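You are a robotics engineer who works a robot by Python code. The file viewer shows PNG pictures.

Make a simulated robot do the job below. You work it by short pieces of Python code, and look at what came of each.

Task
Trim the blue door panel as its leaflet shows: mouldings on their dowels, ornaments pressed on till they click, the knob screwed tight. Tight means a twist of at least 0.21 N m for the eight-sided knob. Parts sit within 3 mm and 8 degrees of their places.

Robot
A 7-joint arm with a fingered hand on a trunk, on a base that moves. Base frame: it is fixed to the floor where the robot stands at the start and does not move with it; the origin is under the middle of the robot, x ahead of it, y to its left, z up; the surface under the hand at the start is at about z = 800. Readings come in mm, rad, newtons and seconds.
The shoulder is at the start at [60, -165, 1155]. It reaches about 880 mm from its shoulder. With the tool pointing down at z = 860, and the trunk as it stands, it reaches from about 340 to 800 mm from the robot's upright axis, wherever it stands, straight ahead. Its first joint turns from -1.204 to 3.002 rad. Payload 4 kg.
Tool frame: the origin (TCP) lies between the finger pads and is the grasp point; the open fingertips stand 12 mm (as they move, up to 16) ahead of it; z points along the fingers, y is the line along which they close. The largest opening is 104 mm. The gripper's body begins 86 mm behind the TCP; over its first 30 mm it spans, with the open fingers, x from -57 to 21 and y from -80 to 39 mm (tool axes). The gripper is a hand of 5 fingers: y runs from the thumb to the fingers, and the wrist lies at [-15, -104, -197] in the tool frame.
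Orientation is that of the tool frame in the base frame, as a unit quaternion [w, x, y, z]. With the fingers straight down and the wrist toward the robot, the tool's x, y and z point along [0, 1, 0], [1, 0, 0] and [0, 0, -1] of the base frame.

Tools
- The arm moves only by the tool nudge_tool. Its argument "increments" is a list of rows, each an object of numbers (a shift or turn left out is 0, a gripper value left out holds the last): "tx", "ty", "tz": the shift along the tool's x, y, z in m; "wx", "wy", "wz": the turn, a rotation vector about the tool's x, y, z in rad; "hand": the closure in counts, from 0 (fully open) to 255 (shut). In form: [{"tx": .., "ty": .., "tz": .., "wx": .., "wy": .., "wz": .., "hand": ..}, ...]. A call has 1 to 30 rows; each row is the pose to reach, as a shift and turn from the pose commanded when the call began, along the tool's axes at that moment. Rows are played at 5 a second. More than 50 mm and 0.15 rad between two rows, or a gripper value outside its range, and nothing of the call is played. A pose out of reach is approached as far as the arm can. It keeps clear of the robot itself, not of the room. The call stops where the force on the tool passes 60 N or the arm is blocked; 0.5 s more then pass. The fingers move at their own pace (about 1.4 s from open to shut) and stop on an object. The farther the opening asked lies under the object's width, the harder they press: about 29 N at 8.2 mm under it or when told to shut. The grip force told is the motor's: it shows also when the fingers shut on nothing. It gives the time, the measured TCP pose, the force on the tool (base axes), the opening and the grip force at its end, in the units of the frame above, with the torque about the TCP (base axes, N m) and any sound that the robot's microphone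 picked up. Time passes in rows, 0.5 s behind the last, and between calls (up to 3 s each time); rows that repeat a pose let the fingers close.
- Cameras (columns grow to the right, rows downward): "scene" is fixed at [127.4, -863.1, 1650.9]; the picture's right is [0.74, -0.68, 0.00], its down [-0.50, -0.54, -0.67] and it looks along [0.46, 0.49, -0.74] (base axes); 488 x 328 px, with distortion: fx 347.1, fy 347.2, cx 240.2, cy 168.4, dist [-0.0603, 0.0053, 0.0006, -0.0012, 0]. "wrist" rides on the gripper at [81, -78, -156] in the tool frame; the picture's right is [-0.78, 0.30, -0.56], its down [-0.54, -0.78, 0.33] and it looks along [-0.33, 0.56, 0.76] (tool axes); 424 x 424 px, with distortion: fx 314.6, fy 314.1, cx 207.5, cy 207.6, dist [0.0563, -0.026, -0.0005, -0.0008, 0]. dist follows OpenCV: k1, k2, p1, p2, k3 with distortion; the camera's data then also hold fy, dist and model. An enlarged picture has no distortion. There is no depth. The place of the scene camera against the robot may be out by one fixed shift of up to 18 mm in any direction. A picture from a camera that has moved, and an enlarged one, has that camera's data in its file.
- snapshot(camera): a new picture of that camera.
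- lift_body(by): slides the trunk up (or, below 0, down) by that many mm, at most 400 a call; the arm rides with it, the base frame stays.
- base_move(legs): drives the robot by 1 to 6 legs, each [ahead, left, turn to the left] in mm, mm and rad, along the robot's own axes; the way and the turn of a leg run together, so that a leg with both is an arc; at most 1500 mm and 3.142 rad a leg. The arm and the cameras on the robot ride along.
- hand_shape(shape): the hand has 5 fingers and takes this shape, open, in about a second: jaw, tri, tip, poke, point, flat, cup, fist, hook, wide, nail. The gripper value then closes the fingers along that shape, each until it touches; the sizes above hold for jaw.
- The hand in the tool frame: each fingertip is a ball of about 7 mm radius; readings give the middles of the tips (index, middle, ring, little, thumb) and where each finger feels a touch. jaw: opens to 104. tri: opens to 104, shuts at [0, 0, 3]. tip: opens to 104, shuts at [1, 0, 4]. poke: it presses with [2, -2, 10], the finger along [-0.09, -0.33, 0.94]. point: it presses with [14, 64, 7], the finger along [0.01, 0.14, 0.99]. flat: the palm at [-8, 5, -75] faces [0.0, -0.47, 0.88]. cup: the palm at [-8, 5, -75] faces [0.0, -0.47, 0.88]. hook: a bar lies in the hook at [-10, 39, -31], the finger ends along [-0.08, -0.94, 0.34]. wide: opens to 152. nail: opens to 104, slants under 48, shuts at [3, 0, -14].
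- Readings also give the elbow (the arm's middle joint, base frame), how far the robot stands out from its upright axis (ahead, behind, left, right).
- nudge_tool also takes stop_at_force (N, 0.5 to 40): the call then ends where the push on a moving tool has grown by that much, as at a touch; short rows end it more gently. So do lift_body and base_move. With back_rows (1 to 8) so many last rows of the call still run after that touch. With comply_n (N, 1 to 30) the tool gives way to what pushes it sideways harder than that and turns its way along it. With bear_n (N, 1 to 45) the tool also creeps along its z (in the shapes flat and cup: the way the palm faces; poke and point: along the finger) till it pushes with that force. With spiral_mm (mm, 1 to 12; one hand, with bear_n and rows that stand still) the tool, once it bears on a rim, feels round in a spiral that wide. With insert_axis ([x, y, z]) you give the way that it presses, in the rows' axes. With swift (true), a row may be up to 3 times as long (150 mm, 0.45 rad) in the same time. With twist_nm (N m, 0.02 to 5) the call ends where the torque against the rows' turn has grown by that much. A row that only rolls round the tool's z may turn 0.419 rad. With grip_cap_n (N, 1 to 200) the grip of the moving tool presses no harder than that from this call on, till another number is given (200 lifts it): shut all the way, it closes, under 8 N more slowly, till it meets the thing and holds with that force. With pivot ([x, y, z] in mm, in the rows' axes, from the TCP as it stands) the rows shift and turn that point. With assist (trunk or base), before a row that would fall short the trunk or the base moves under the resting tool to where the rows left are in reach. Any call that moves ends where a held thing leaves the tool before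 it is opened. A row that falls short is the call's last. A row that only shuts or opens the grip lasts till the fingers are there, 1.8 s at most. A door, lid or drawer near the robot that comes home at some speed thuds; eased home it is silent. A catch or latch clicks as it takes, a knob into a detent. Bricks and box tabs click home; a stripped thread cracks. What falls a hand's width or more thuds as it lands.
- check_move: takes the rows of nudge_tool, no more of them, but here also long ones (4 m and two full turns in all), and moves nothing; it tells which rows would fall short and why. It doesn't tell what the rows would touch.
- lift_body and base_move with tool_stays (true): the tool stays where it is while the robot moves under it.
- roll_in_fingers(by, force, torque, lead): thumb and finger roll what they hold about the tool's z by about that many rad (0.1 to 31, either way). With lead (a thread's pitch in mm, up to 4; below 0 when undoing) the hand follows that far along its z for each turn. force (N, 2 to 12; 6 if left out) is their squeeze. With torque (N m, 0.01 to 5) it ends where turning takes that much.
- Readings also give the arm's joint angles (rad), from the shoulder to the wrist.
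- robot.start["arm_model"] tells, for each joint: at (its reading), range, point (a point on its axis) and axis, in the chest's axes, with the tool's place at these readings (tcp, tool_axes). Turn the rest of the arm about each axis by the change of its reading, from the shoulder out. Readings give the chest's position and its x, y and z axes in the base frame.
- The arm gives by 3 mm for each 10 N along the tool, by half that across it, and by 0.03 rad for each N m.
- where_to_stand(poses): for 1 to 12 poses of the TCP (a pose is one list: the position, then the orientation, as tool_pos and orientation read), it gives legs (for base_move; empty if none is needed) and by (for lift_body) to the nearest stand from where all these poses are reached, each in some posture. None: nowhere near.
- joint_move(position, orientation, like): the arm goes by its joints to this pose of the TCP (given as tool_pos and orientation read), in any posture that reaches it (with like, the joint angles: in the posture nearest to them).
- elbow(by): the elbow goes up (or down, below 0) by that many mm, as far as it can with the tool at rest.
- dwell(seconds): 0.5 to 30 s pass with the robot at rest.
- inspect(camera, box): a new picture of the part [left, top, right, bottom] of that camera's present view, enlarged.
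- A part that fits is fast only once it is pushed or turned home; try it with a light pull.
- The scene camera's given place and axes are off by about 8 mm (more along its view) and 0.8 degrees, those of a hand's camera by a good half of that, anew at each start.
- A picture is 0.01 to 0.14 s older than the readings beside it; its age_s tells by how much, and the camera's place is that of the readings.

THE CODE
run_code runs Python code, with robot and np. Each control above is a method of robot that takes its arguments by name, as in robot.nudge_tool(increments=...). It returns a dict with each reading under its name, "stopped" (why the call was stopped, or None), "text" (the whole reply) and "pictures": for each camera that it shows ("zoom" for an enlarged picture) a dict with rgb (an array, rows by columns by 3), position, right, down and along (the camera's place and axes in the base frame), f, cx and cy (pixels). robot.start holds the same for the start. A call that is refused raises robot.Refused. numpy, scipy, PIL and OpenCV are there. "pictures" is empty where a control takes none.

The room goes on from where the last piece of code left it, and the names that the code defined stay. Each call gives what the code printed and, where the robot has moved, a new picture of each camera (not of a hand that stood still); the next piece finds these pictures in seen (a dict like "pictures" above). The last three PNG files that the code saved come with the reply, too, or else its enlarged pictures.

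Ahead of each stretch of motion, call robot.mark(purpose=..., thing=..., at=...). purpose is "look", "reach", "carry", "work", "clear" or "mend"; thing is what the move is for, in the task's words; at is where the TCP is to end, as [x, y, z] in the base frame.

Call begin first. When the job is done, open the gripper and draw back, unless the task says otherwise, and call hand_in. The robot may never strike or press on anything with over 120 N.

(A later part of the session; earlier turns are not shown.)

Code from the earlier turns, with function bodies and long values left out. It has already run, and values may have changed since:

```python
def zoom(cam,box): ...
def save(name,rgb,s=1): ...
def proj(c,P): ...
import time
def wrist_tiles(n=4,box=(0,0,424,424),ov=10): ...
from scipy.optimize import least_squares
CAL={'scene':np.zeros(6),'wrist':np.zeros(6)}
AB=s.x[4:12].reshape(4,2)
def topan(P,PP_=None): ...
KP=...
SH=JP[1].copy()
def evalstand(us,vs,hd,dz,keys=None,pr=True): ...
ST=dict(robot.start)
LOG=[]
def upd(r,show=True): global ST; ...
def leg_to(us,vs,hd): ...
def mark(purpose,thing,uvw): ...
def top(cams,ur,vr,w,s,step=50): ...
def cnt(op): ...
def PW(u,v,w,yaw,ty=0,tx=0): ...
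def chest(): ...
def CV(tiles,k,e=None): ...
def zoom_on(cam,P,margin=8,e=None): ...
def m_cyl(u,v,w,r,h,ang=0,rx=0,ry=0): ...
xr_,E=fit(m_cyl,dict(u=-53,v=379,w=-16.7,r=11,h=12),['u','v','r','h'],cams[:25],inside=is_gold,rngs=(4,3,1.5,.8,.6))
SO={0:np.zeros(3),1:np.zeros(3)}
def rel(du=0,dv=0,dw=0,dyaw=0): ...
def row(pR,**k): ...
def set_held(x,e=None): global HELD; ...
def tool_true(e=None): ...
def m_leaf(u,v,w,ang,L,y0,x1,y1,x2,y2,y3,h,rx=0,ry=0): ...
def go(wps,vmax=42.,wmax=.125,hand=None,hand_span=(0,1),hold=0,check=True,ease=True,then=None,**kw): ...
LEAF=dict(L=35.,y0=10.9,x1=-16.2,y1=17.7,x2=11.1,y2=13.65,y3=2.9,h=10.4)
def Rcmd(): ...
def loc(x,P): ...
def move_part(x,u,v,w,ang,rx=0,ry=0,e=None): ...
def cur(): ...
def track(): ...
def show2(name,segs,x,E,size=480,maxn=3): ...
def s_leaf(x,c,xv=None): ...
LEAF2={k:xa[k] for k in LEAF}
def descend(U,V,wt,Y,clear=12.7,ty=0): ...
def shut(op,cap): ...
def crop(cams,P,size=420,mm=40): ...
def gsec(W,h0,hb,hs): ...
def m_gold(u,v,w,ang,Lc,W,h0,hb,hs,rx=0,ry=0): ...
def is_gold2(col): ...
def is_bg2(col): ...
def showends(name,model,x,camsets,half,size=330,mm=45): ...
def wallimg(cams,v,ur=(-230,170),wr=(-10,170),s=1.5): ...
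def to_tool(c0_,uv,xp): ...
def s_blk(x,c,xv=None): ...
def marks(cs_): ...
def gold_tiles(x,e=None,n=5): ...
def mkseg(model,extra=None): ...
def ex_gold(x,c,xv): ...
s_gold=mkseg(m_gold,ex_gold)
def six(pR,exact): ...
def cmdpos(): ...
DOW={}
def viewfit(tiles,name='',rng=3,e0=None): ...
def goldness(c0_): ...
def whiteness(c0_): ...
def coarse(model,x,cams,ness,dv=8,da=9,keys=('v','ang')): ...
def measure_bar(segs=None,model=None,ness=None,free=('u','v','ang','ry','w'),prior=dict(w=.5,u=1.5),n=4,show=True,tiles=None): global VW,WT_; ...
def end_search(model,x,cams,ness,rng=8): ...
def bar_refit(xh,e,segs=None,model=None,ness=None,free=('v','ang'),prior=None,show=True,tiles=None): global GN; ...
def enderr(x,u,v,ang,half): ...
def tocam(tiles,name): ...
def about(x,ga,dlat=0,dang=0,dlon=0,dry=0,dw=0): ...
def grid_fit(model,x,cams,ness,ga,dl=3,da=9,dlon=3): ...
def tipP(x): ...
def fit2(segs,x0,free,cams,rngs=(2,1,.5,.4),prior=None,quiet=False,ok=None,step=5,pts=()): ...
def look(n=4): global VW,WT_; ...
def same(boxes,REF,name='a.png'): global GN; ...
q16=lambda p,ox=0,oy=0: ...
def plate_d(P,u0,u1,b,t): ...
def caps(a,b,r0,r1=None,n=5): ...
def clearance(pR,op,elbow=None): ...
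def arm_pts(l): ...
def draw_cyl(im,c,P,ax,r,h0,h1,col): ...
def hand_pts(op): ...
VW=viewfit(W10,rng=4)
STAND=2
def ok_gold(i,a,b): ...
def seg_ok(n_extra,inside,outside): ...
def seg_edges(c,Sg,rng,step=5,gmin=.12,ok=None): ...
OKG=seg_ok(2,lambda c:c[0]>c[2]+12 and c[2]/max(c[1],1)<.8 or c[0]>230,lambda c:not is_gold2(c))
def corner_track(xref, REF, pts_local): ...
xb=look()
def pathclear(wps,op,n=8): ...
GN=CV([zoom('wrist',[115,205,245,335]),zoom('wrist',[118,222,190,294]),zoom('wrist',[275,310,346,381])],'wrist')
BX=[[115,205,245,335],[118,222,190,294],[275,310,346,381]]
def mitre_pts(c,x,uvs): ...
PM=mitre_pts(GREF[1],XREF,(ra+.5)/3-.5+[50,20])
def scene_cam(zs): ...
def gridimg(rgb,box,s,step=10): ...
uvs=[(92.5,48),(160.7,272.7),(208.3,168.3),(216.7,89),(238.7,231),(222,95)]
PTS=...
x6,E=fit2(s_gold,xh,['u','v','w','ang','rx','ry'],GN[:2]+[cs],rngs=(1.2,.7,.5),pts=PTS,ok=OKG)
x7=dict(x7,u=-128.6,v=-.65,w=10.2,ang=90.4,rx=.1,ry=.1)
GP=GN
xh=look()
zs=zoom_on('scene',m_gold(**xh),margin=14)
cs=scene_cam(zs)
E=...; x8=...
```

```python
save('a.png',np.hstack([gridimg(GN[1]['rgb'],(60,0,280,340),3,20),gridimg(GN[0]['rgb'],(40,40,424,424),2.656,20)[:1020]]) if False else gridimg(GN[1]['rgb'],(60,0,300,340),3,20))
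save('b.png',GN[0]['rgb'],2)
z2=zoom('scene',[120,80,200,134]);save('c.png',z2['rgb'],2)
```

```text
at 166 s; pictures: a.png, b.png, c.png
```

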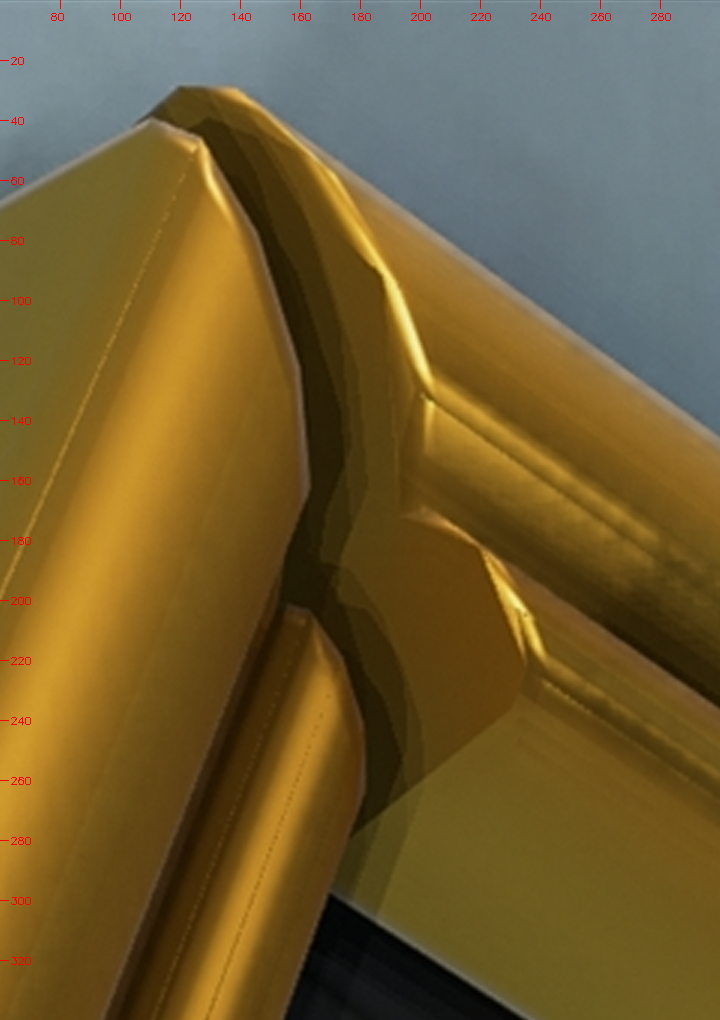

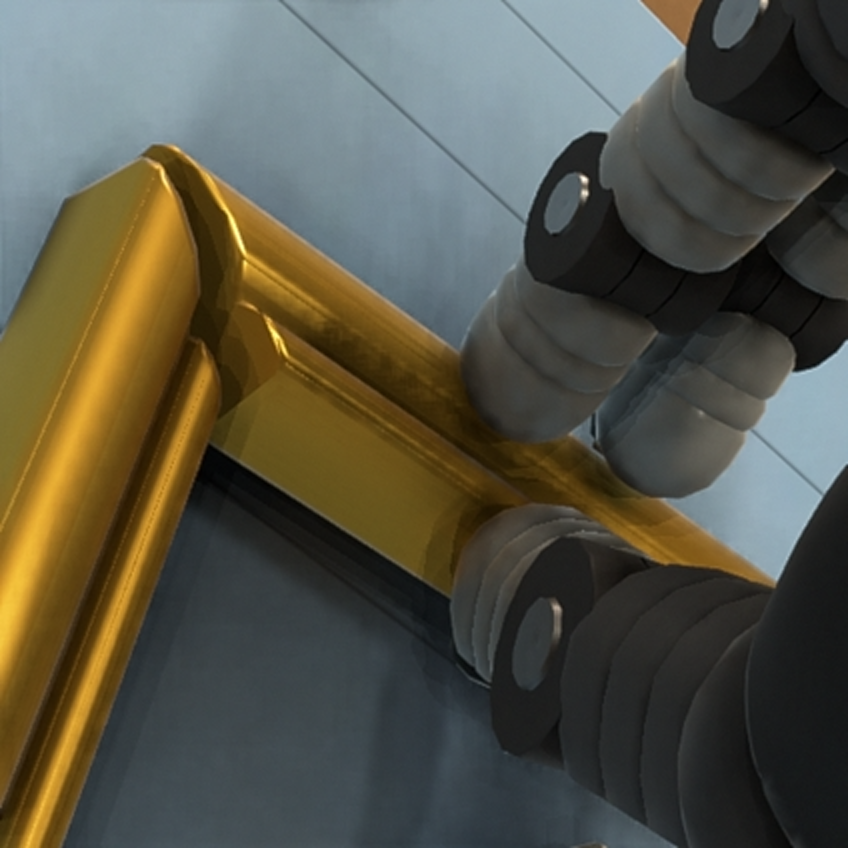

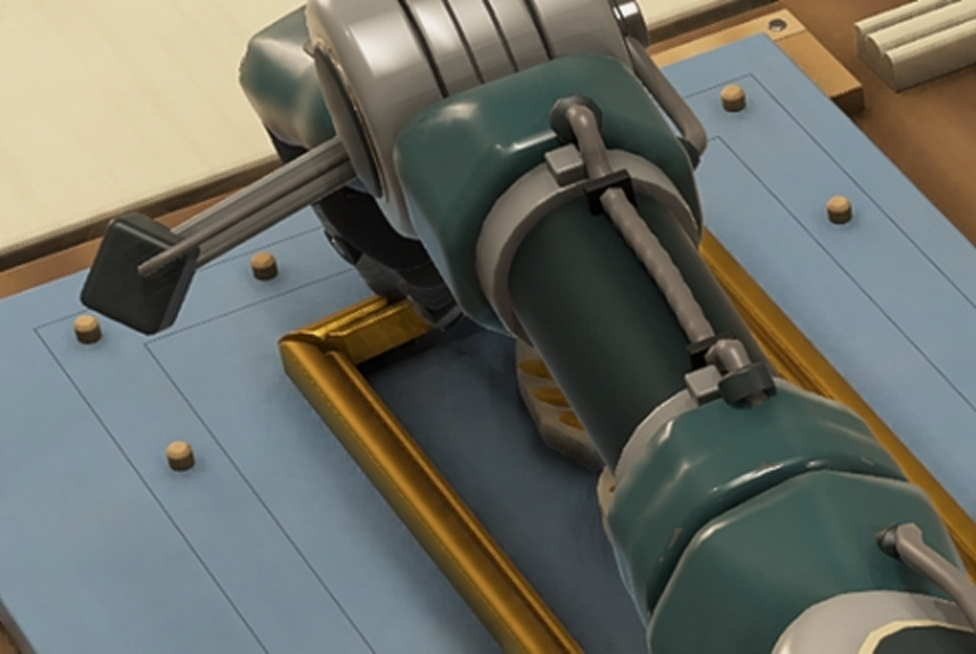

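```python
uvs={2:(192.5,171),3:(186.5,88),4:(234.5,226),5:(190,92)}
PTS=[(GN[1],PM[i],np.array(uvs[i]),1.) for i in (2,3,4)]
for rx0,ry0,w0 in ((-12,-2,5),(-8,-1,4),(-16,-3,6)):
    x0=dict(x8,rx=rx0,ry=ry0,w=w0)
    def f(y):
        xx=dict(x0,u=y[0],v=y[1],w=y[2],rx=y[3]);return np.r_[np.concatenate([(proj(c,loc(xx,Pl))-uv) for c,Pl,uv,wt in PTS]),(y[1]+.3)*10]
    s=least_squares(f,[x0['u'],x0['v'],x0['w'],x0['rx']]);x0.update(zip(['u','v','w','rx'],s.x));print(s.x.round(2),s.fun.round(1))
    x9,E=fit2(s_gold,x0,['u','v','w','ang','rx','ry'],GN[:2]+[cs],rngs=(1.5,.8,.5,.4),ok=OKG,pts=PTS,prior=dict(v=.4))
show2('b.png',s_gold,x9,E)
```

```text
[-126.36   -0.35    4.99  -17.38] [ 0.2  0.4  1.5  2.5 -1.4 -2.5 -0.5]
u=-129.69(0.24) v=-0.33(0.10) w=5.83(0.28) ang=92.83(0.18) rx=-11.68(0.41) ry=-2.45(0.22) n [66, 99, 17] mad 0.038
[-126.42   -0.36    3.68  -18.29] [ 0.   0.3  1.6  2.7 -1.3 -2.6 -0.6]
u=-129.69(0.24) v=-0.33(0.10) w=5.83(0.28) ang=92.83(0.19) rx=-11.67(0.41) ry=-2.46(0.22) n [67, 99, 17] mad 0.038
[-126.32   -0.35    6.29  -16.46] [ 0.4  0.3  1.3  2.3 -1.4 -2.3 -0.5]
u=-129.68(0.24) v=-0.35(0.10) w=5.84(0.28) ang=92.83(0.18) rx=-11.65(0.41) ry=-2.45(0.22) n [65, 99, 17] mad 0.035
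at 166 s; pictures: b.png
```

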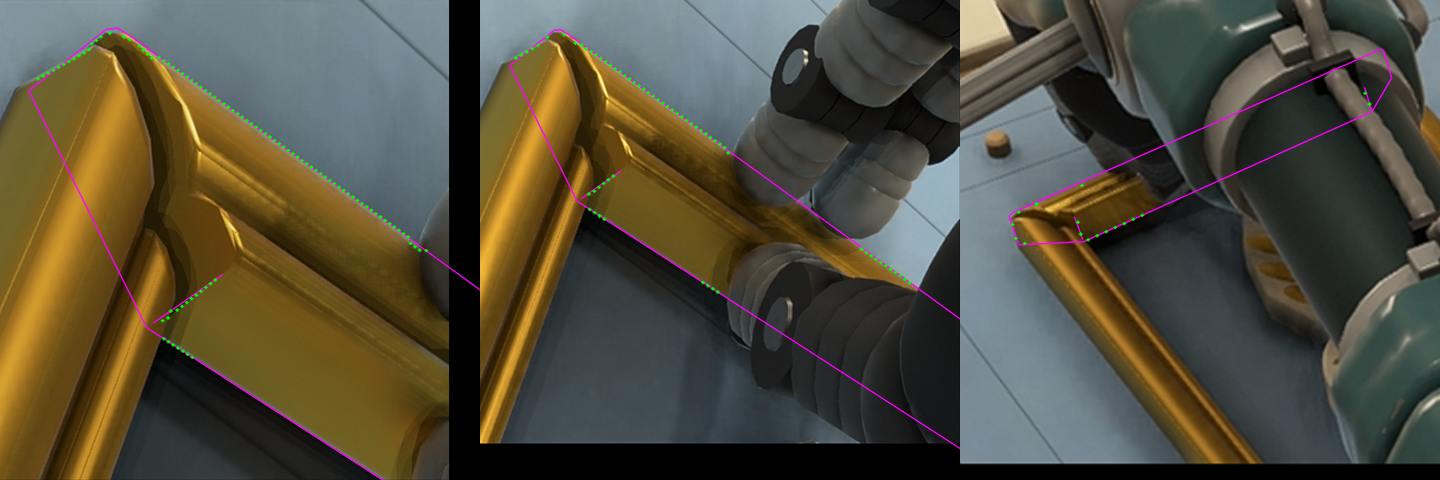

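```python
set_held(x9,VW['e']);GP=GN
T=move_part(x9,-127.5,0,6.0,90,rx=-9,ry=-2.4);print(topan(T[0]),topan(cur()[0]))
go([T],vmax=2.,wmax=.025,check=True,hold=1,stop_at_force=4)
xh=look();same(BX,GP)
zs=zoom_on('scene',m_gold(**xh),margin=14);cs=scene_cam(zs)
x10,E=fit2(s_gold,xh,['u','v','w','ang','rx','ry'],GN[:2]+[cs],rngs=(1.5,.8,.5,.4),ok=OKG,prior=dict(v=.4))
show2('b.png',s_gold,x10,E)
```

```text
in hand [-19.53  -5.65  19.8 ] [ -25.21    9.94 -179.93]
[-128.052  -24.394   22.682] [-129.861  -24.81    22.444]
t=167.8 pan [-128.09  -23.61   25.4 ] yaw 90.61 tilt [-12.51  15.61] F [0.8, -0.3, 2.1] T [0.01, -0.03, 0.02] w 1.6 g 4.9 stop: None
   > touch: [[7.0, -1.3, 4.9], [-4.7, -2.3, 8.2], -, -, [1.0, -3.3, 5.4]]
   > joints allow a turn about the tool's z of: [2.269, -1.222]
view: lines 173 mad 0.047 dowels 4 mad 0.135 e [-0.1 -0.9  0.9 -3.7  2.  -0.6] sd tcp [0.08 0.03 0.06]
{'u': -127.72, 'v': 0.28, 'w': 9.32, 'ang': 89.73, 'rx': -9.08, 'ry': -2.71}
scene lines 210 mad 0.045 [-0.514  0.135 -0.932 -0.097  0.505  0.651]
u=-129.39(0.29) v=0.10(0.09) w=4.78(0.33) ang=91.74(0.26) rx=-25.78(0.22) ry=-0.84(0.31) n [71, 123, 22] mad 0.034
at 168 s; pictures: scene, wrist, a.png, b.png
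```

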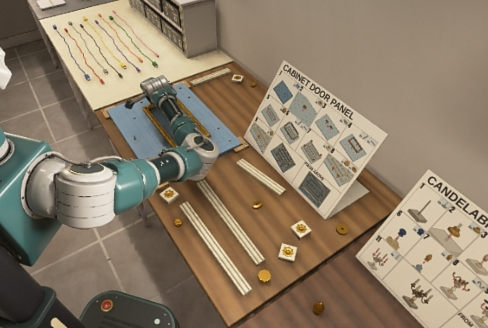

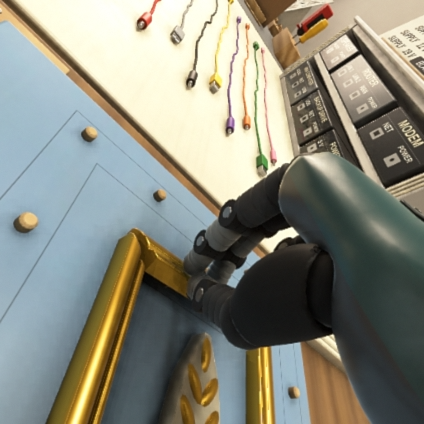

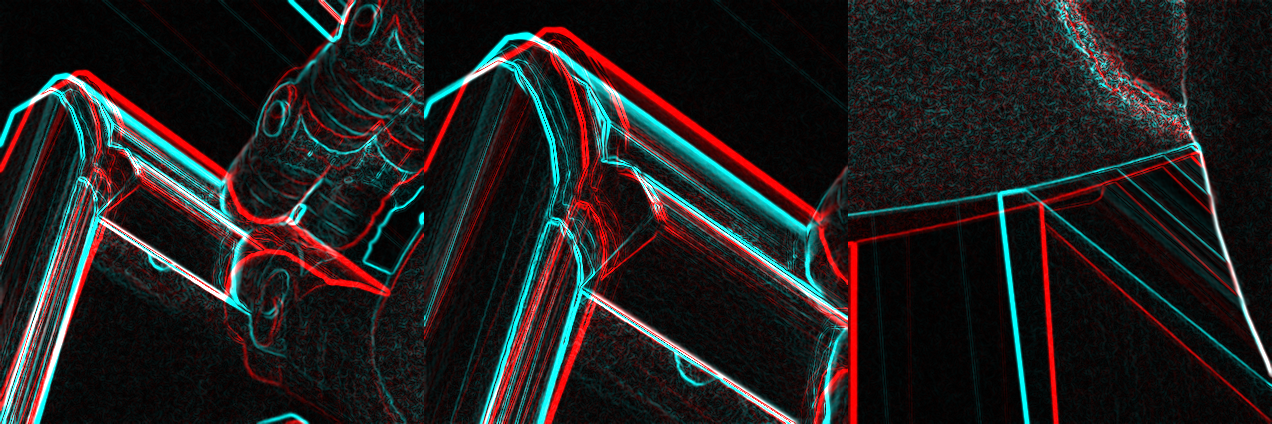

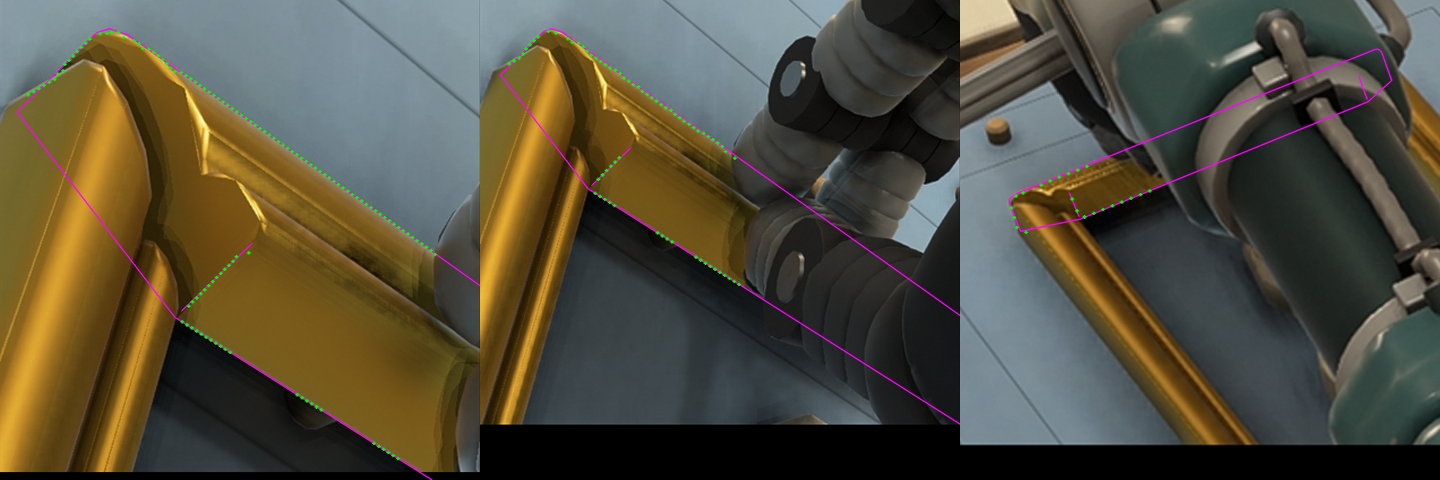

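```python
for v0 in (-24,-3,15):
    for ty in (0,-4,-8,-13):
        print(v0,ty,end=' ');go([PW(-127.3,v0,14,90,ty)],check='only')
print(ST['joint angles'],ST.get('trunk travel'),ST['robot x, y, heading'])
print(leg_to(160,-310,30))
print(robot.check_move(increments=[row(PW(-127.3,-3,14,90,0))])['text'])
```

```text
-24 0 5 every row is in reach
-24 -4 5 every row is in reach
-24 -8 5 every row is in reach
-24 -13 4 every row is in reach
-3 0 5 every row is in reach
-3 -4 5 every row is in reach
-3 -8 5 every row is in reach
-3 -13 4 every row is in reach
15 0 5 every row is in reach
15 -4 5 every row is in reach
15 -8 5 every row is in reach
15 -13 4 every row is in reach
[1.038, 0.323, -1.117, 1.248, 0.838, -0.698, -0.054] None [40.5, -305.7, 0.556]
target [169.189   4.013] 0.3718338915751308
[254.02868445970526, 219.70622068575634, -0.18416610842486925]
every row is in reach
fingertips at the last pose, as now bent (base frame): [[625.0, 114.0, 827.0], [641.0, 109.0, 827.0], [656.0, 100.0, 891.0], [667.0, 96.0, 897.0], [631.0, 102.0, 828.0]]
at 168 s; pictures: scene, wrist
```

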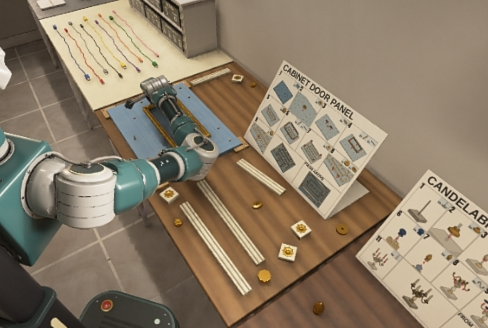

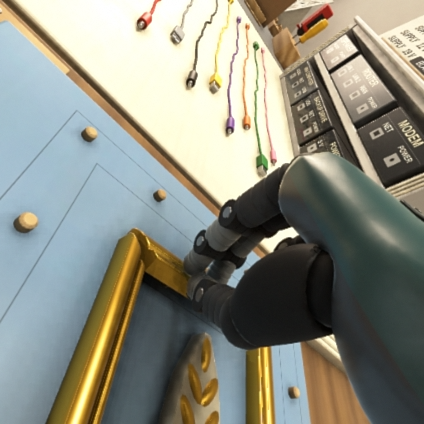

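```python
mark('mend','gold moulding',[-127.3,-3,14])
go([rel(0,0,6),PW(-127.3,-3,29,90)],vmax=8,wmax=.1,hand=cnt(36),hand_span=(.2,1),hold=1,check=False,stop_at_force=6)
WT_=wrist_tiles(4);VW=viewfit(WT_);e=VW['e']
GN=CV(gold_tiles(x10,e),'wrist',e)
zs=zoom_on('scene',m_gold(**x10),margin=14);cs=scene_cam(zs)
x11,E=fit2(s_gold,x10,['u','v','w','ang','rx','ry'],GN+[cs],rngs=(1.5,.8,.5,.4),ok=OKG,prior=dict(v=.4))
show2('b.png',s_gold,x11,E)
```

```text
t=169.6 pan [-127.21   -2.39   27.51] yaw 89.66 tilt [-0.02  0.01] F [0.0, -0.7, -0.2] T [0.01, -0.02, -0.01] w 37.2 g 0.1 stop: None
   > joints allow a turn about the tool's z of: [1.745, -0.349]
view: lines 175 mad 0.052 dowels 5 mad 0.088 e [-0.7 -0.3  1.2 -2.9 -0.3  0.5] sd tcp [0.06 0.05 0.05]
scene lines 214 mad 0.070 [-1.144  0.137 -0.572  0.102  1.     0.044]
u=-129.25(0.08) v=0.36(0.04) w=5.03(0.16) ang=91.30(0.08) rx=-31.07(0.22) ry=-1.12(0.17) n [111, 165, 150, 71, 9, 39] mad 0.027
at 170 s; pictures: scene, wrist, b.png
```

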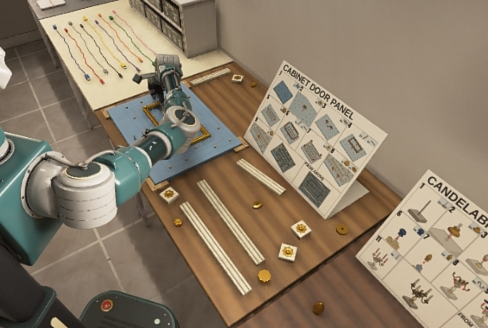

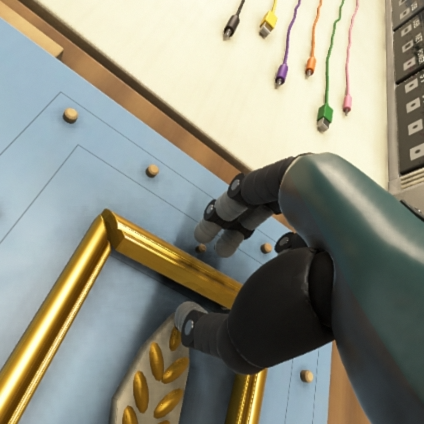

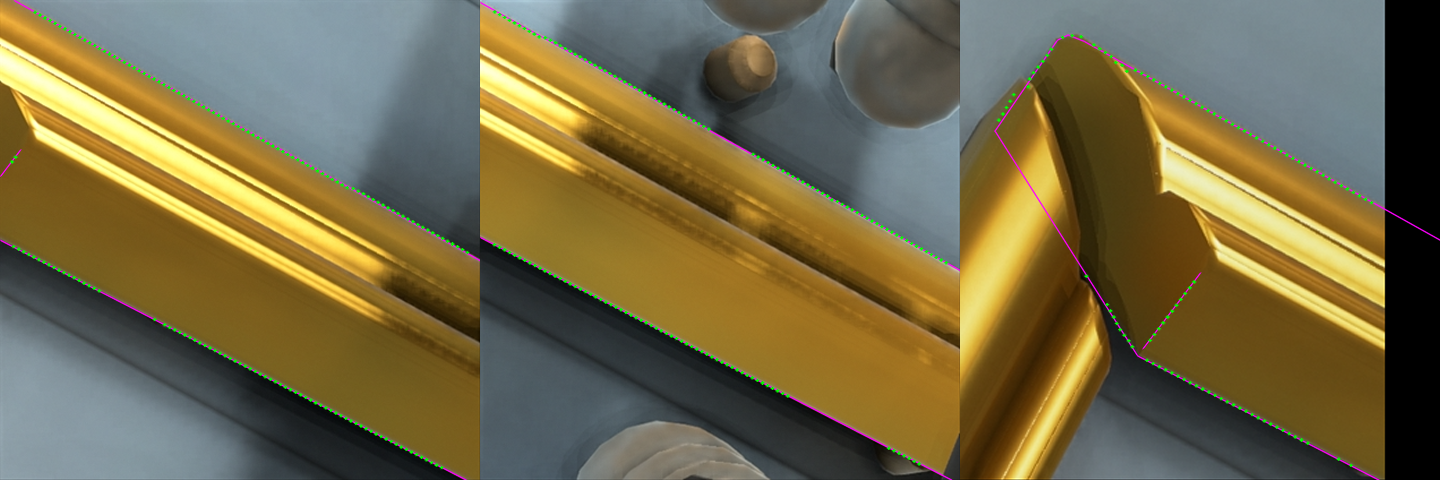

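```python
print(LEAF,LEAF2)
print(ST['fingertips'])
X=topan(m_leaf(**dict(LEAF2,u=-72.1,v=0,w=0,ang=180))) if 'u' not in LEAF2 or True else None
print(X.min(0),X.max(0))
save('a.png',top(CV(WT_,'wrist',e),(-170,-80),(-45,45),6,8,10))
```

```text
{'L': 35.0, 'y0': 10.9, 'x1': -16.2, 'y1': 17.7, 'x2': 11.1, 'y2': 13.65, 'y3': 2.9, 'h': 10.4} {'L': 35.3432791761191, 'y0': 10.919713780242448, 'x1': -15.946509732826208, 'y1': 17.91105536829574, 'x2': 11.22925355743094, 'y2': 13.900296797881902, 'y3': 2.8598680404599155, 'h': 10.4}
[[9.0, 24.9, 3.2], [-8.4, 25.2, 4.7], [-24.6, -6.9, -56.5], [-35.6, -9.2, -62.4], [0.0, -25.8, 2.2]]
[-107.443  -17.911    0.   ] [-36.757  17.911  10.4  ]
at 170 s; pictures: a.png
```

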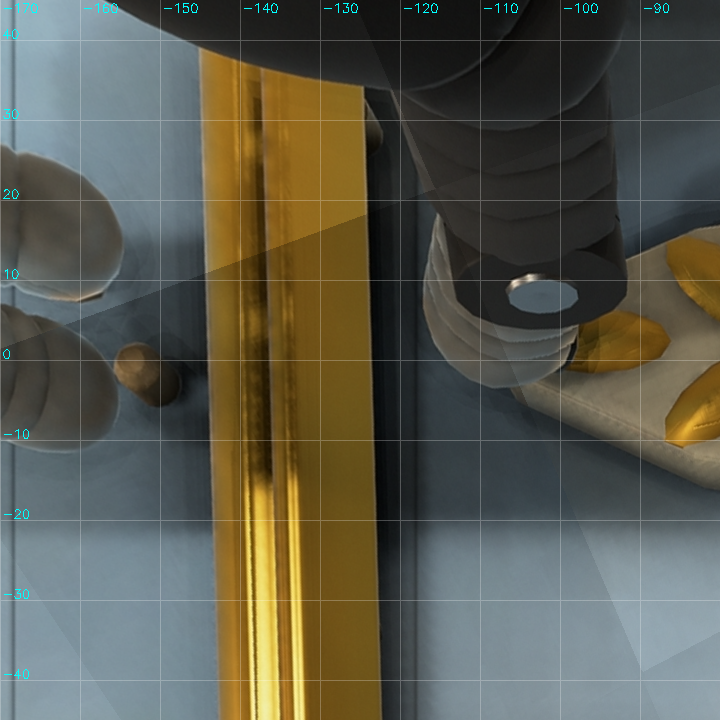

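```python
mark('mend','gold moulding',[-128,18,14])
go([PW(-128.5,14,27,90),PW(-129,18,20,90),PW(-129,18,14,90)],vmax=7,hand=cnt(33),check=False,stop_at_force=3)
print(ST['fingertips'])
WT_=wrist_tiles(3);VW=viewfit(WT_);e=VW['e'];p,R=tool_true(e);print(topan(p),topan(p+np.array(ST['fingertips'])@R.T).round(1))
save('a.png',zoom('wrist',[120,170,300,350])['rgb'],2)
```

```text
t=171.4 pan [-128.79   17.17   14.05] yaw 90.16 tilt [0.05 0.04] F [-0.3, -0.3, -0.2] T [0.04, -0.02, 0.02] w 32.1 g 0.0 stop: None
   > joints allow a turn about the tool's z of: [1.571, -0.175]
[[8.1, 23.7, 4.1], [-8.8, 24.1, 3.5], [-25.0, -7.3, -55.4], [-37.7, -7.7, -62.4], [-0.6, -24.0, 2.8]]
view: lines 148 mad 0.065 dowels 5 mad 0.089 e [ 0.2 -0.6  1.7 -3.8 -0.   0.1] sd tcp [0.05 0.06 0.04]
[-129.632   17.937   12.924] [[-153.3    9.8    8.8]
 [-153.7   26.7    9.4]
 [-122.5   42.9   68.3]
 [-122.1   55.6   75.4]
 [-105.6   18.6   10.2]]
at 171 s; pictures: scene, wrist, a.png
```

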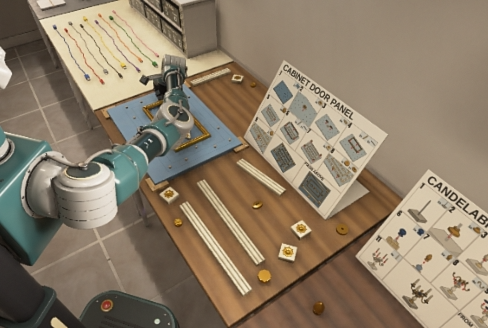

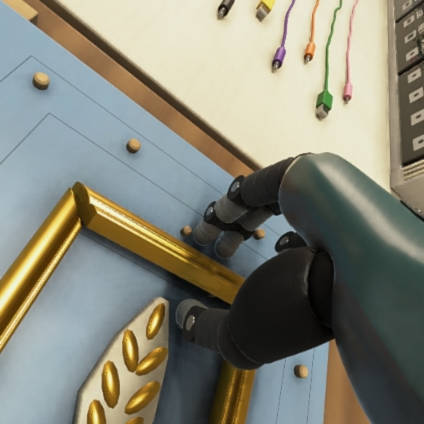

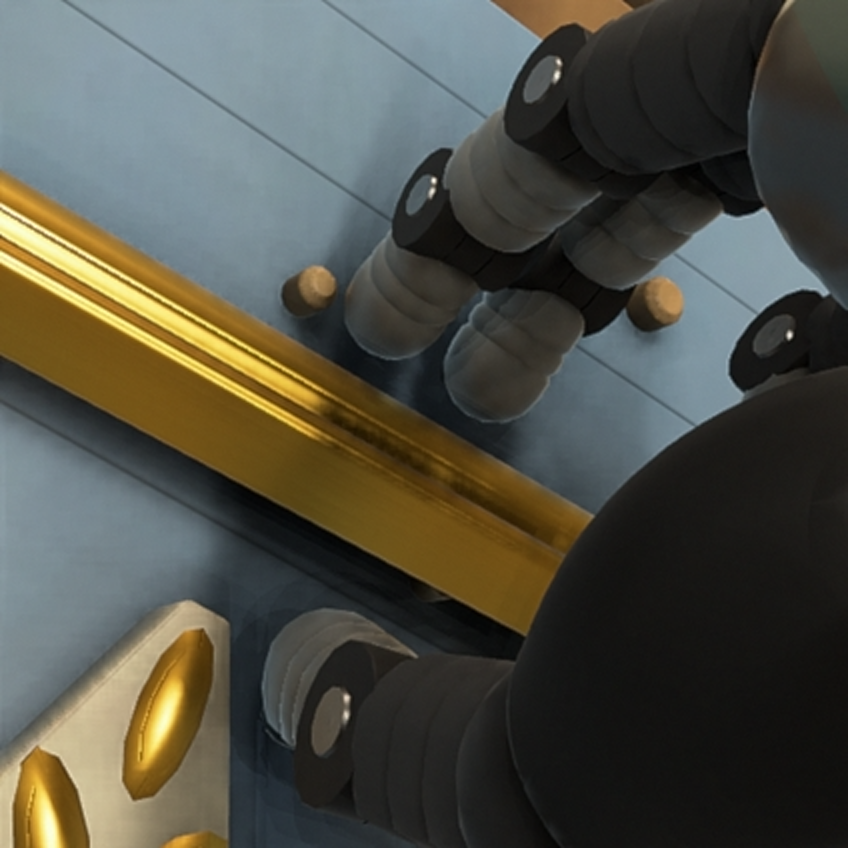

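```python
mark('mend','gold moulding',[-123,18,14])
go([rel(6,0,0)],vmax=1.5,hand=cnt(24),check=False,stop_at_force=3,grip_cap_n=6,hold=1)
WT_=wrist_tiles(3);VW=viewfit(WT_);e=VW['e'];p,R=tool_true(e);print(topan(p),topan(p+np.array(ST['fingertips'])@R.T).round(1))
save('a.png',zoom('wrist',[60,160,260,360])['rgb'],2)
```

```text
t=173.2 pan [-123.67   16.73   13.01] yaw 90.22 tilt [-0.02  0.02] F [0.0, 1.0, 0.8] T [0.01, 0.02, 0.0] w 22.5 g 0.2 stop: None
   > joints allow a turn about the tool's z of: [1.571, -0.175]
view: lines 151 mad 0.070 dowels 5 mad 0.071 e [ 0.4 -0.4  0.8 -3.5 -0.5  1.4] sd tcp [0.05 0.06 0.03]
[-123.939   17.27    12.594] [[-142.4    9.2    8.7]
 [-142.6   26.3    8.1]
 [-116.8   42.3   68. ]
 [-115.6   52.8   74.7]
 [-104.1   17.4    9.5]]
at 173 s; pictures: scene, wrist, a.png
```

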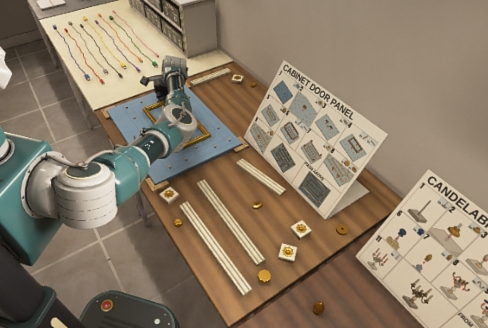

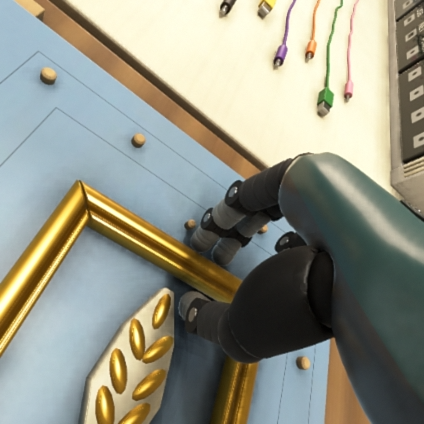

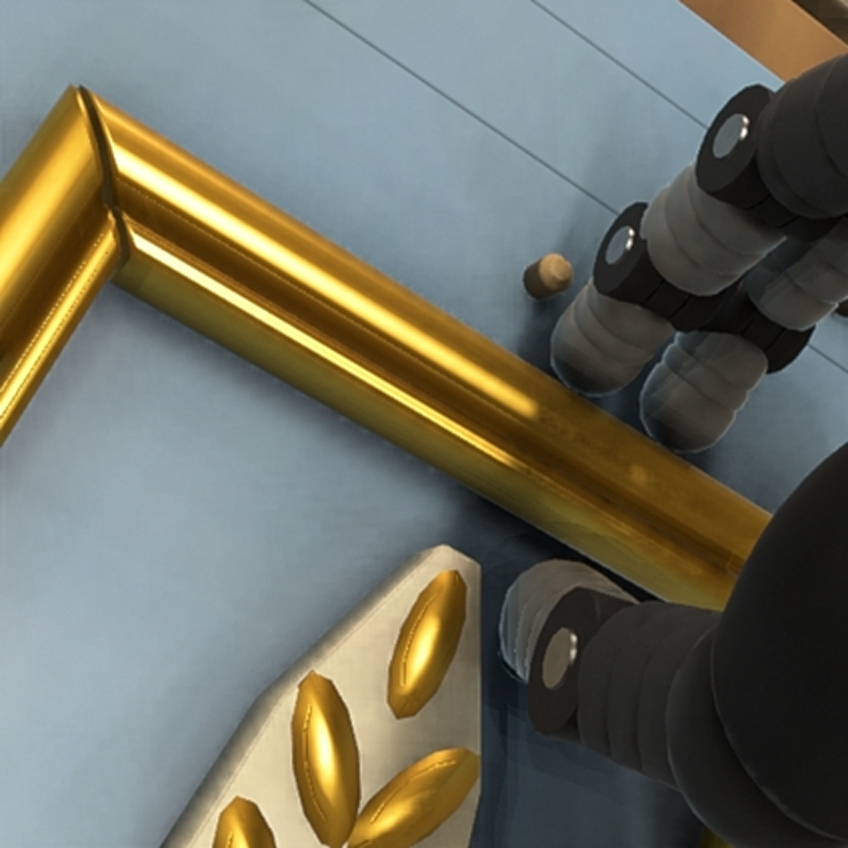

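```python
for k in ('gs-1-1','gs-11'): DOW.pop(k,None)
print(SO,CAL,AB,STAND)
print([ (l['clock'],l['robot x, y, heading']) for l in LOG[::8]])
```

```text
{0: array([1.346, 0.349, 0.002]), 1: array([0., 0., 0.]), 2: array([0., 0., 0.])} {'scene': array([  7.06 ,  12.2  , -12.16 ,  -0.004,   0.013,  -0.006]), 'wrist': array([-0.055, -3.912,  2.854,  0.001, -0.002, -0.   ])} [[198.396 128.556]
 [172.324 102.461]
 [134.261  69.413]
 [120.211  55.135]] 2
[(2.0, [156.0, 1.8, 0.376]), (18.1, [156.3, 1.8, 0.376]), (30.1, [156.3, 1.8, 0.376]), (52.1, [156.3, 1.7, 0.376]), (63.4, [156.3, 1.8, 0.376]), (82.5, [156.3, 1.8, 0.376]), (96.3, [156.3, 1.8, 0.376]), (108.4, [156.3, 1.8, 0.376]), (129.1, [40.6, -305.4, 0.556]), (142.4, [40.5, -305.8, 0.556]), (161.6, [40.4, -305.7, 0.556])]
at 173 s; pictures: none, as the robot has not moved
```

```python
KP.update({'rf':(-56,388,-6,10,0),'rn':(376,-186,-6,-45,0),'rn2':(376,-186,-6,0,0),'rp':(-153,0,12,0,0),'rp2':(153,0,12,0,0),'wsf':(-192,235,-6,90,0),'wsp':(-185,-28,12,90,0),'wsp2':(185,-28,12,90,0),'wsp2b':(185,28,12,-90,0),'wsn':(372,108,-6,11,0),'wl1':(447,-60,-6,0,0),'wl2':(493,-141,-6,0,0),'wlp':(0,-115,12,0,0),'wlf':(0,115,12,0,0),'bf':(-122,355,-6,41,0),'b1':(278,-163,-6,0,0),'b2':(590,97,-6,0,0),'b3':(625,15,-6,0,0),'bp':(-185,-115,18,45,0),'bp2':(-185,115,18,45,0),'bp3':(185,-115,18,45,0),'bp4':(185,115,18,45,0),'wash':(657,193,-8,0,0),'esc':(452,38,-8,90,0),'esc2':(452,38,-8,-90,0),'escp':(110,-158,10,0,0),'knob':(642,-80,0,0,0),'knobp':(0,-158,30,30,0)})
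keys=['rf','rn','rn2','rp','rp2','wsf','wsp','wsp2','wsp2b','wsn','wl1','wl2','wlf','wlp','bf','bp2','b1','b2','b3','bp','bp3','bp4','wash','esc','esc2','escp','knob','knobp']
print(' '*22+' '.join('%5s'%k for k in keys))
t0=time.time()
for st_ in [(160,-310,30,0),(160,-310,30,120),(160,-310,30,220),(130,-330,20,0),(200,-400,20,0),(250,-450,15,0),(300,-470,25,0),(300,-470,25,100)]:
    o=evalstand(*st_,keys=keys,pr=False);print('%-22s'%str(st_)+' '.join('%5.2f'%o[k] if o[k]>=0 else '    -' for k in keys))
print(time.time()-t0)
print(ST['stands out'] if 'stands out' in ST else [k for k in ST])
```

```text
rf    rn   rn2    rp   rp2   wsf   wsp  wsp2 wsp2b   wsn   wl1   wl2   wlf   wlp    bf   bp2    b1    b2    b3    bp   bp3   bp4  wash   esc  esc2  escp  knob knobp
(160, -310, 30, 0)     0.57     -  0.11  0.45  0.00  0.71  0.56  0.36  0.02  0.62  0.42  0.49  0.45     -  0.51  0.80     -  0.67  0.72  0.25     -  0.54     -  0.73  0.59     -  0.72     -
(160, -310, 30, 120)      -  0.15  0.38  0.49  0.27     -  0.77  0.58  0.08  0.82  0.66  0.63  0.67  0.20     -  1.00  0.13  0.91  0.78  0.47  0.18  0.74     -  0.73  0.46  0.05  0.65  0.05
(160, -310, 30, 220)      -  0.21  0.61  0.62  0.57     -  0.99  0.79  0.22  0.84  0.52  0.54  0.94  0.51     -  0.88  0.44  0.43  0.55  0.75  0.49  1.01     -  0.42  0.69  0.39  0.73  0.37
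(130, -330, 20, 0)     0.40     -  0.20  0.45  0.07  0.63  0.56  0.46  0.07  0.78  0.45  0.60  0.48     -  0.33  0.80     -  0.82  0.73  0.20     -  0.64     -  0.68  0.66     -  0.67     -
(200, -400, 20, 0)        -     -  0.07  0.61  0.27     -  0.89  0.62  0.16  0.88  0.48  0.45  0.77  0.15     -  0.77     -  0.98  0.74  0.52  0.07  0.85     -  0.60  0.43     -  0.59     -
(250, -450, 15, 0)        -     -  0.05  0.50  0.47     -  0.61  0.78  0.20  0.99  0.49  0.40  0.84  0.38     -  0.44     -  1.05  0.91  0.60  0.19  1.05     -  0.62  0.39  0.06  0.67  0.19
(300, -470, 25, 0)        -  0.02  0.02  0.50  0.59     -  0.60  0.85  0.19  1.02  0.46  0.33  0.86  0.53     -     -  0.03  1.08  0.81  0.63  0.25  1.15     -  0.64  0.36  0.20  0.57  0.35
(300, -470, 25, 100)      -  0.25  0.25  0.42  0.75     -  0.48  1.02  0.29  1.21  0.65  0.52  0.77  0.56     -     -  0.26  0.91  1.00  0.59  0.43  1.16     -  0.67  0.55  0.39  0.82  0.51
2.4590489864349365
[799.0, 240.0, 240.0, 266.0]
at 173 s; pictures: none, as the robot has not moved
```

```python
mark('clear','gold moulding',[-122,25,60])
go([PW(-125.5,17,20,90),PW(-125,18,35,88),PW(-120,25,62,78)],vmax=20,hand=cnt(28),hand_span=(.3,1),stop_at_force=None) if False else go([PW(-125.5,17,20,90),PW(-125,18,35,88),PW(-120,25,62,78)],vmax=20)
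leg=leg_to(165,-308,29);print(leg)
mark('reach','small gold rosette',[-120,25,62])
upd(robot.base_move(legs=[leg],tool_stays=True));print(ST['robot x, y, heading'],ST['joint angles'],topan(np.array(ST['elbow'])),topan(chest()[0]+chest()[1]@SH))
```

```text
t=174.6 pan [-118.8    25.79   60.49] yaw 78.09 tilt [0.25 0.05] F [-0.3, 0.1, -1.0] T [0.0, 0.02, 0.0] w 22.5 g 0.0 stop: None
   > joints allow a turn about the tool's z of: [1.396, -0.349]
target [172.733   0.782] 0.3543805990551876
[253.9382019822903, 217.50943839232687, -0.20161940094481245]
t=181.7 pan [-118.7    25.96   61.37] yaw 77.80 tilt [0.11 0.11] F [0.4, -0.2, 0.3] T [-0.02, -0.04, 0.0] w 22.5 g 0.1 stop: None
[174.7, -2.4, 0.354] [0.972, 0.908, -1.082, 2.046, 1.129, -1.087, 0.194] [299.209 -18.141 214.583] [ 167.11  -305.698  336.329]
at 182 s; pictures: scene, wrist
```

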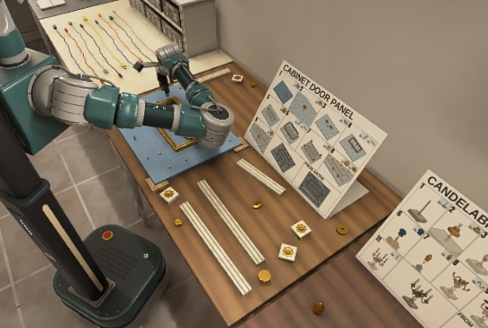

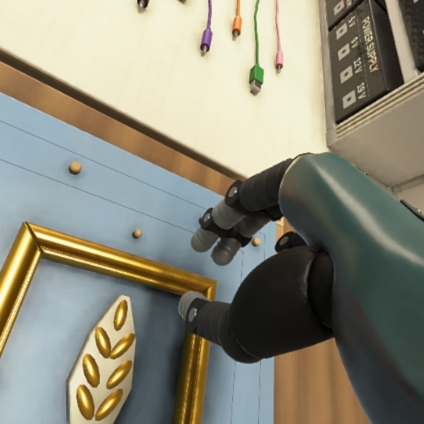

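```python
STAND=3;SO[3]=np.zeros(3)
WT_=wrist_tiles(3);VW=viewfit(WT_)
save('a.png',zoom('wrist',[150,255,250,355])['rgb'],1.5)
zs=zoom('scene',[185,55,275,115]);cs=CV([zs],'scene')[0];save('b.png',zs['rgb'],2)
for n in ['c0','c1','c2','c4','c5','c9','c10','c12']:
    c=globals()[n];c=c[0] if isinstance(c,list) else c
    print(n,topan(c['position']).round())
print(xr_,xb)
```

```text
view: lines 148 mad 0.050 dowels 3 mad 0.095 e [ 0.4 -0.   1.5 -3.2  5.3  0.3] sd tcp [0.1  0.1  0.12]
c0 [ 220. -220.  362.]
c1 [ 41. -37. 363.]
c2 [ 53.  59. 255.]
c4 [-90. -71. 188.]
c5 [561. -43. 151.]
c9 [-34. 284. 177.]
c10 [313. -74. 205.]
c12 [668.  15. 175.]
{'u': -55.32337103146856, 'v': 385.64280071033613, 'w': -16.7, 'r': 11.199807900461243, 'h': 10.464670263574604} {'W': 16.05, 'h0': 10.0, 'hb': 2.9, 'hs': 0.8861044578482253, 'u': np.float64(-0.35284189534348176), 'v': np.float64(-61.807326801308065), 'w': np.float64(-0.1074609243219129), 'ang': np.float64(179.96808387502267), 'Lc': 126.9, 'rx': np.float64(0.053855672977838075), 'ry': np.float64(0.19165012418062133)}
at 182 s; pictures: a.png, b.png
```

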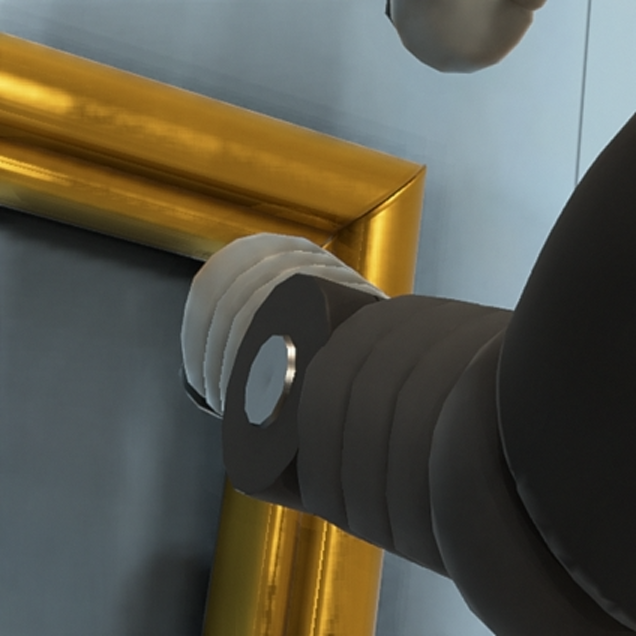

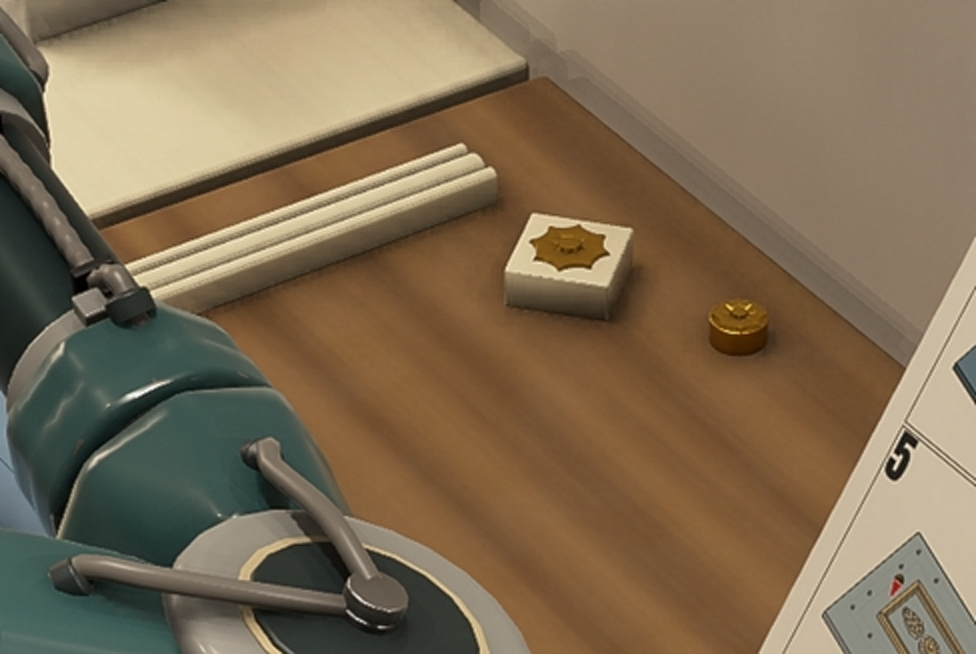

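```python
wps=[PW(-85,190,62,45),PW(-52,352,26,8)]
pathclear(wps,76);go(wps,check='only');print(clearance(PW(-52,362,-5.5,8),76))
mark('reach','small gold rosette',[-52,362,-5])
go(wps,hand=cnt(76),hand_span=(.3,1),grip_cap_n=12,hold=1)
print(ST['fingertips'],ST['joint angles'])
x0=dict(xr_,w=-18.2)
z1=zoom_on('wrist',m_cyl(**x0),margin=15);z2=zoom_on('scene',m_cyl(**x0),margin=15)
save('a.png',z1['rgb'],2);save('b.png',z2['rgb'],2)
```

```text
[array([206., 706., 190.]), array([162., 702.,  23.])]
12 every row is in reach
[157.77  709.435  12.51 ]
t=184.7 pan [-50.23 351.57  24.85] yaw 8.19 tilt [ 0.05 -0.1 ] F [0.5, 0.4, 0.0] T [-0.02, -0.01, -0.01] w 77.8 g 0.0 stop: None
   > joints allow a turn about the tool's z of: [1.047, -1.047]
[[8.5, 44.5, 5.2], [-9.1, 44.3, 4.4], [-25.0, -7.3, -55.4], [-35.5, -8.5, -62.1], [0.1, -45.5, 2.6]] [1.126, 0.609, -1.014, 1.023, 0.684, -1.115, 0.757]
at 185 s; pictures: scene, wrist, a.png, b.png
```

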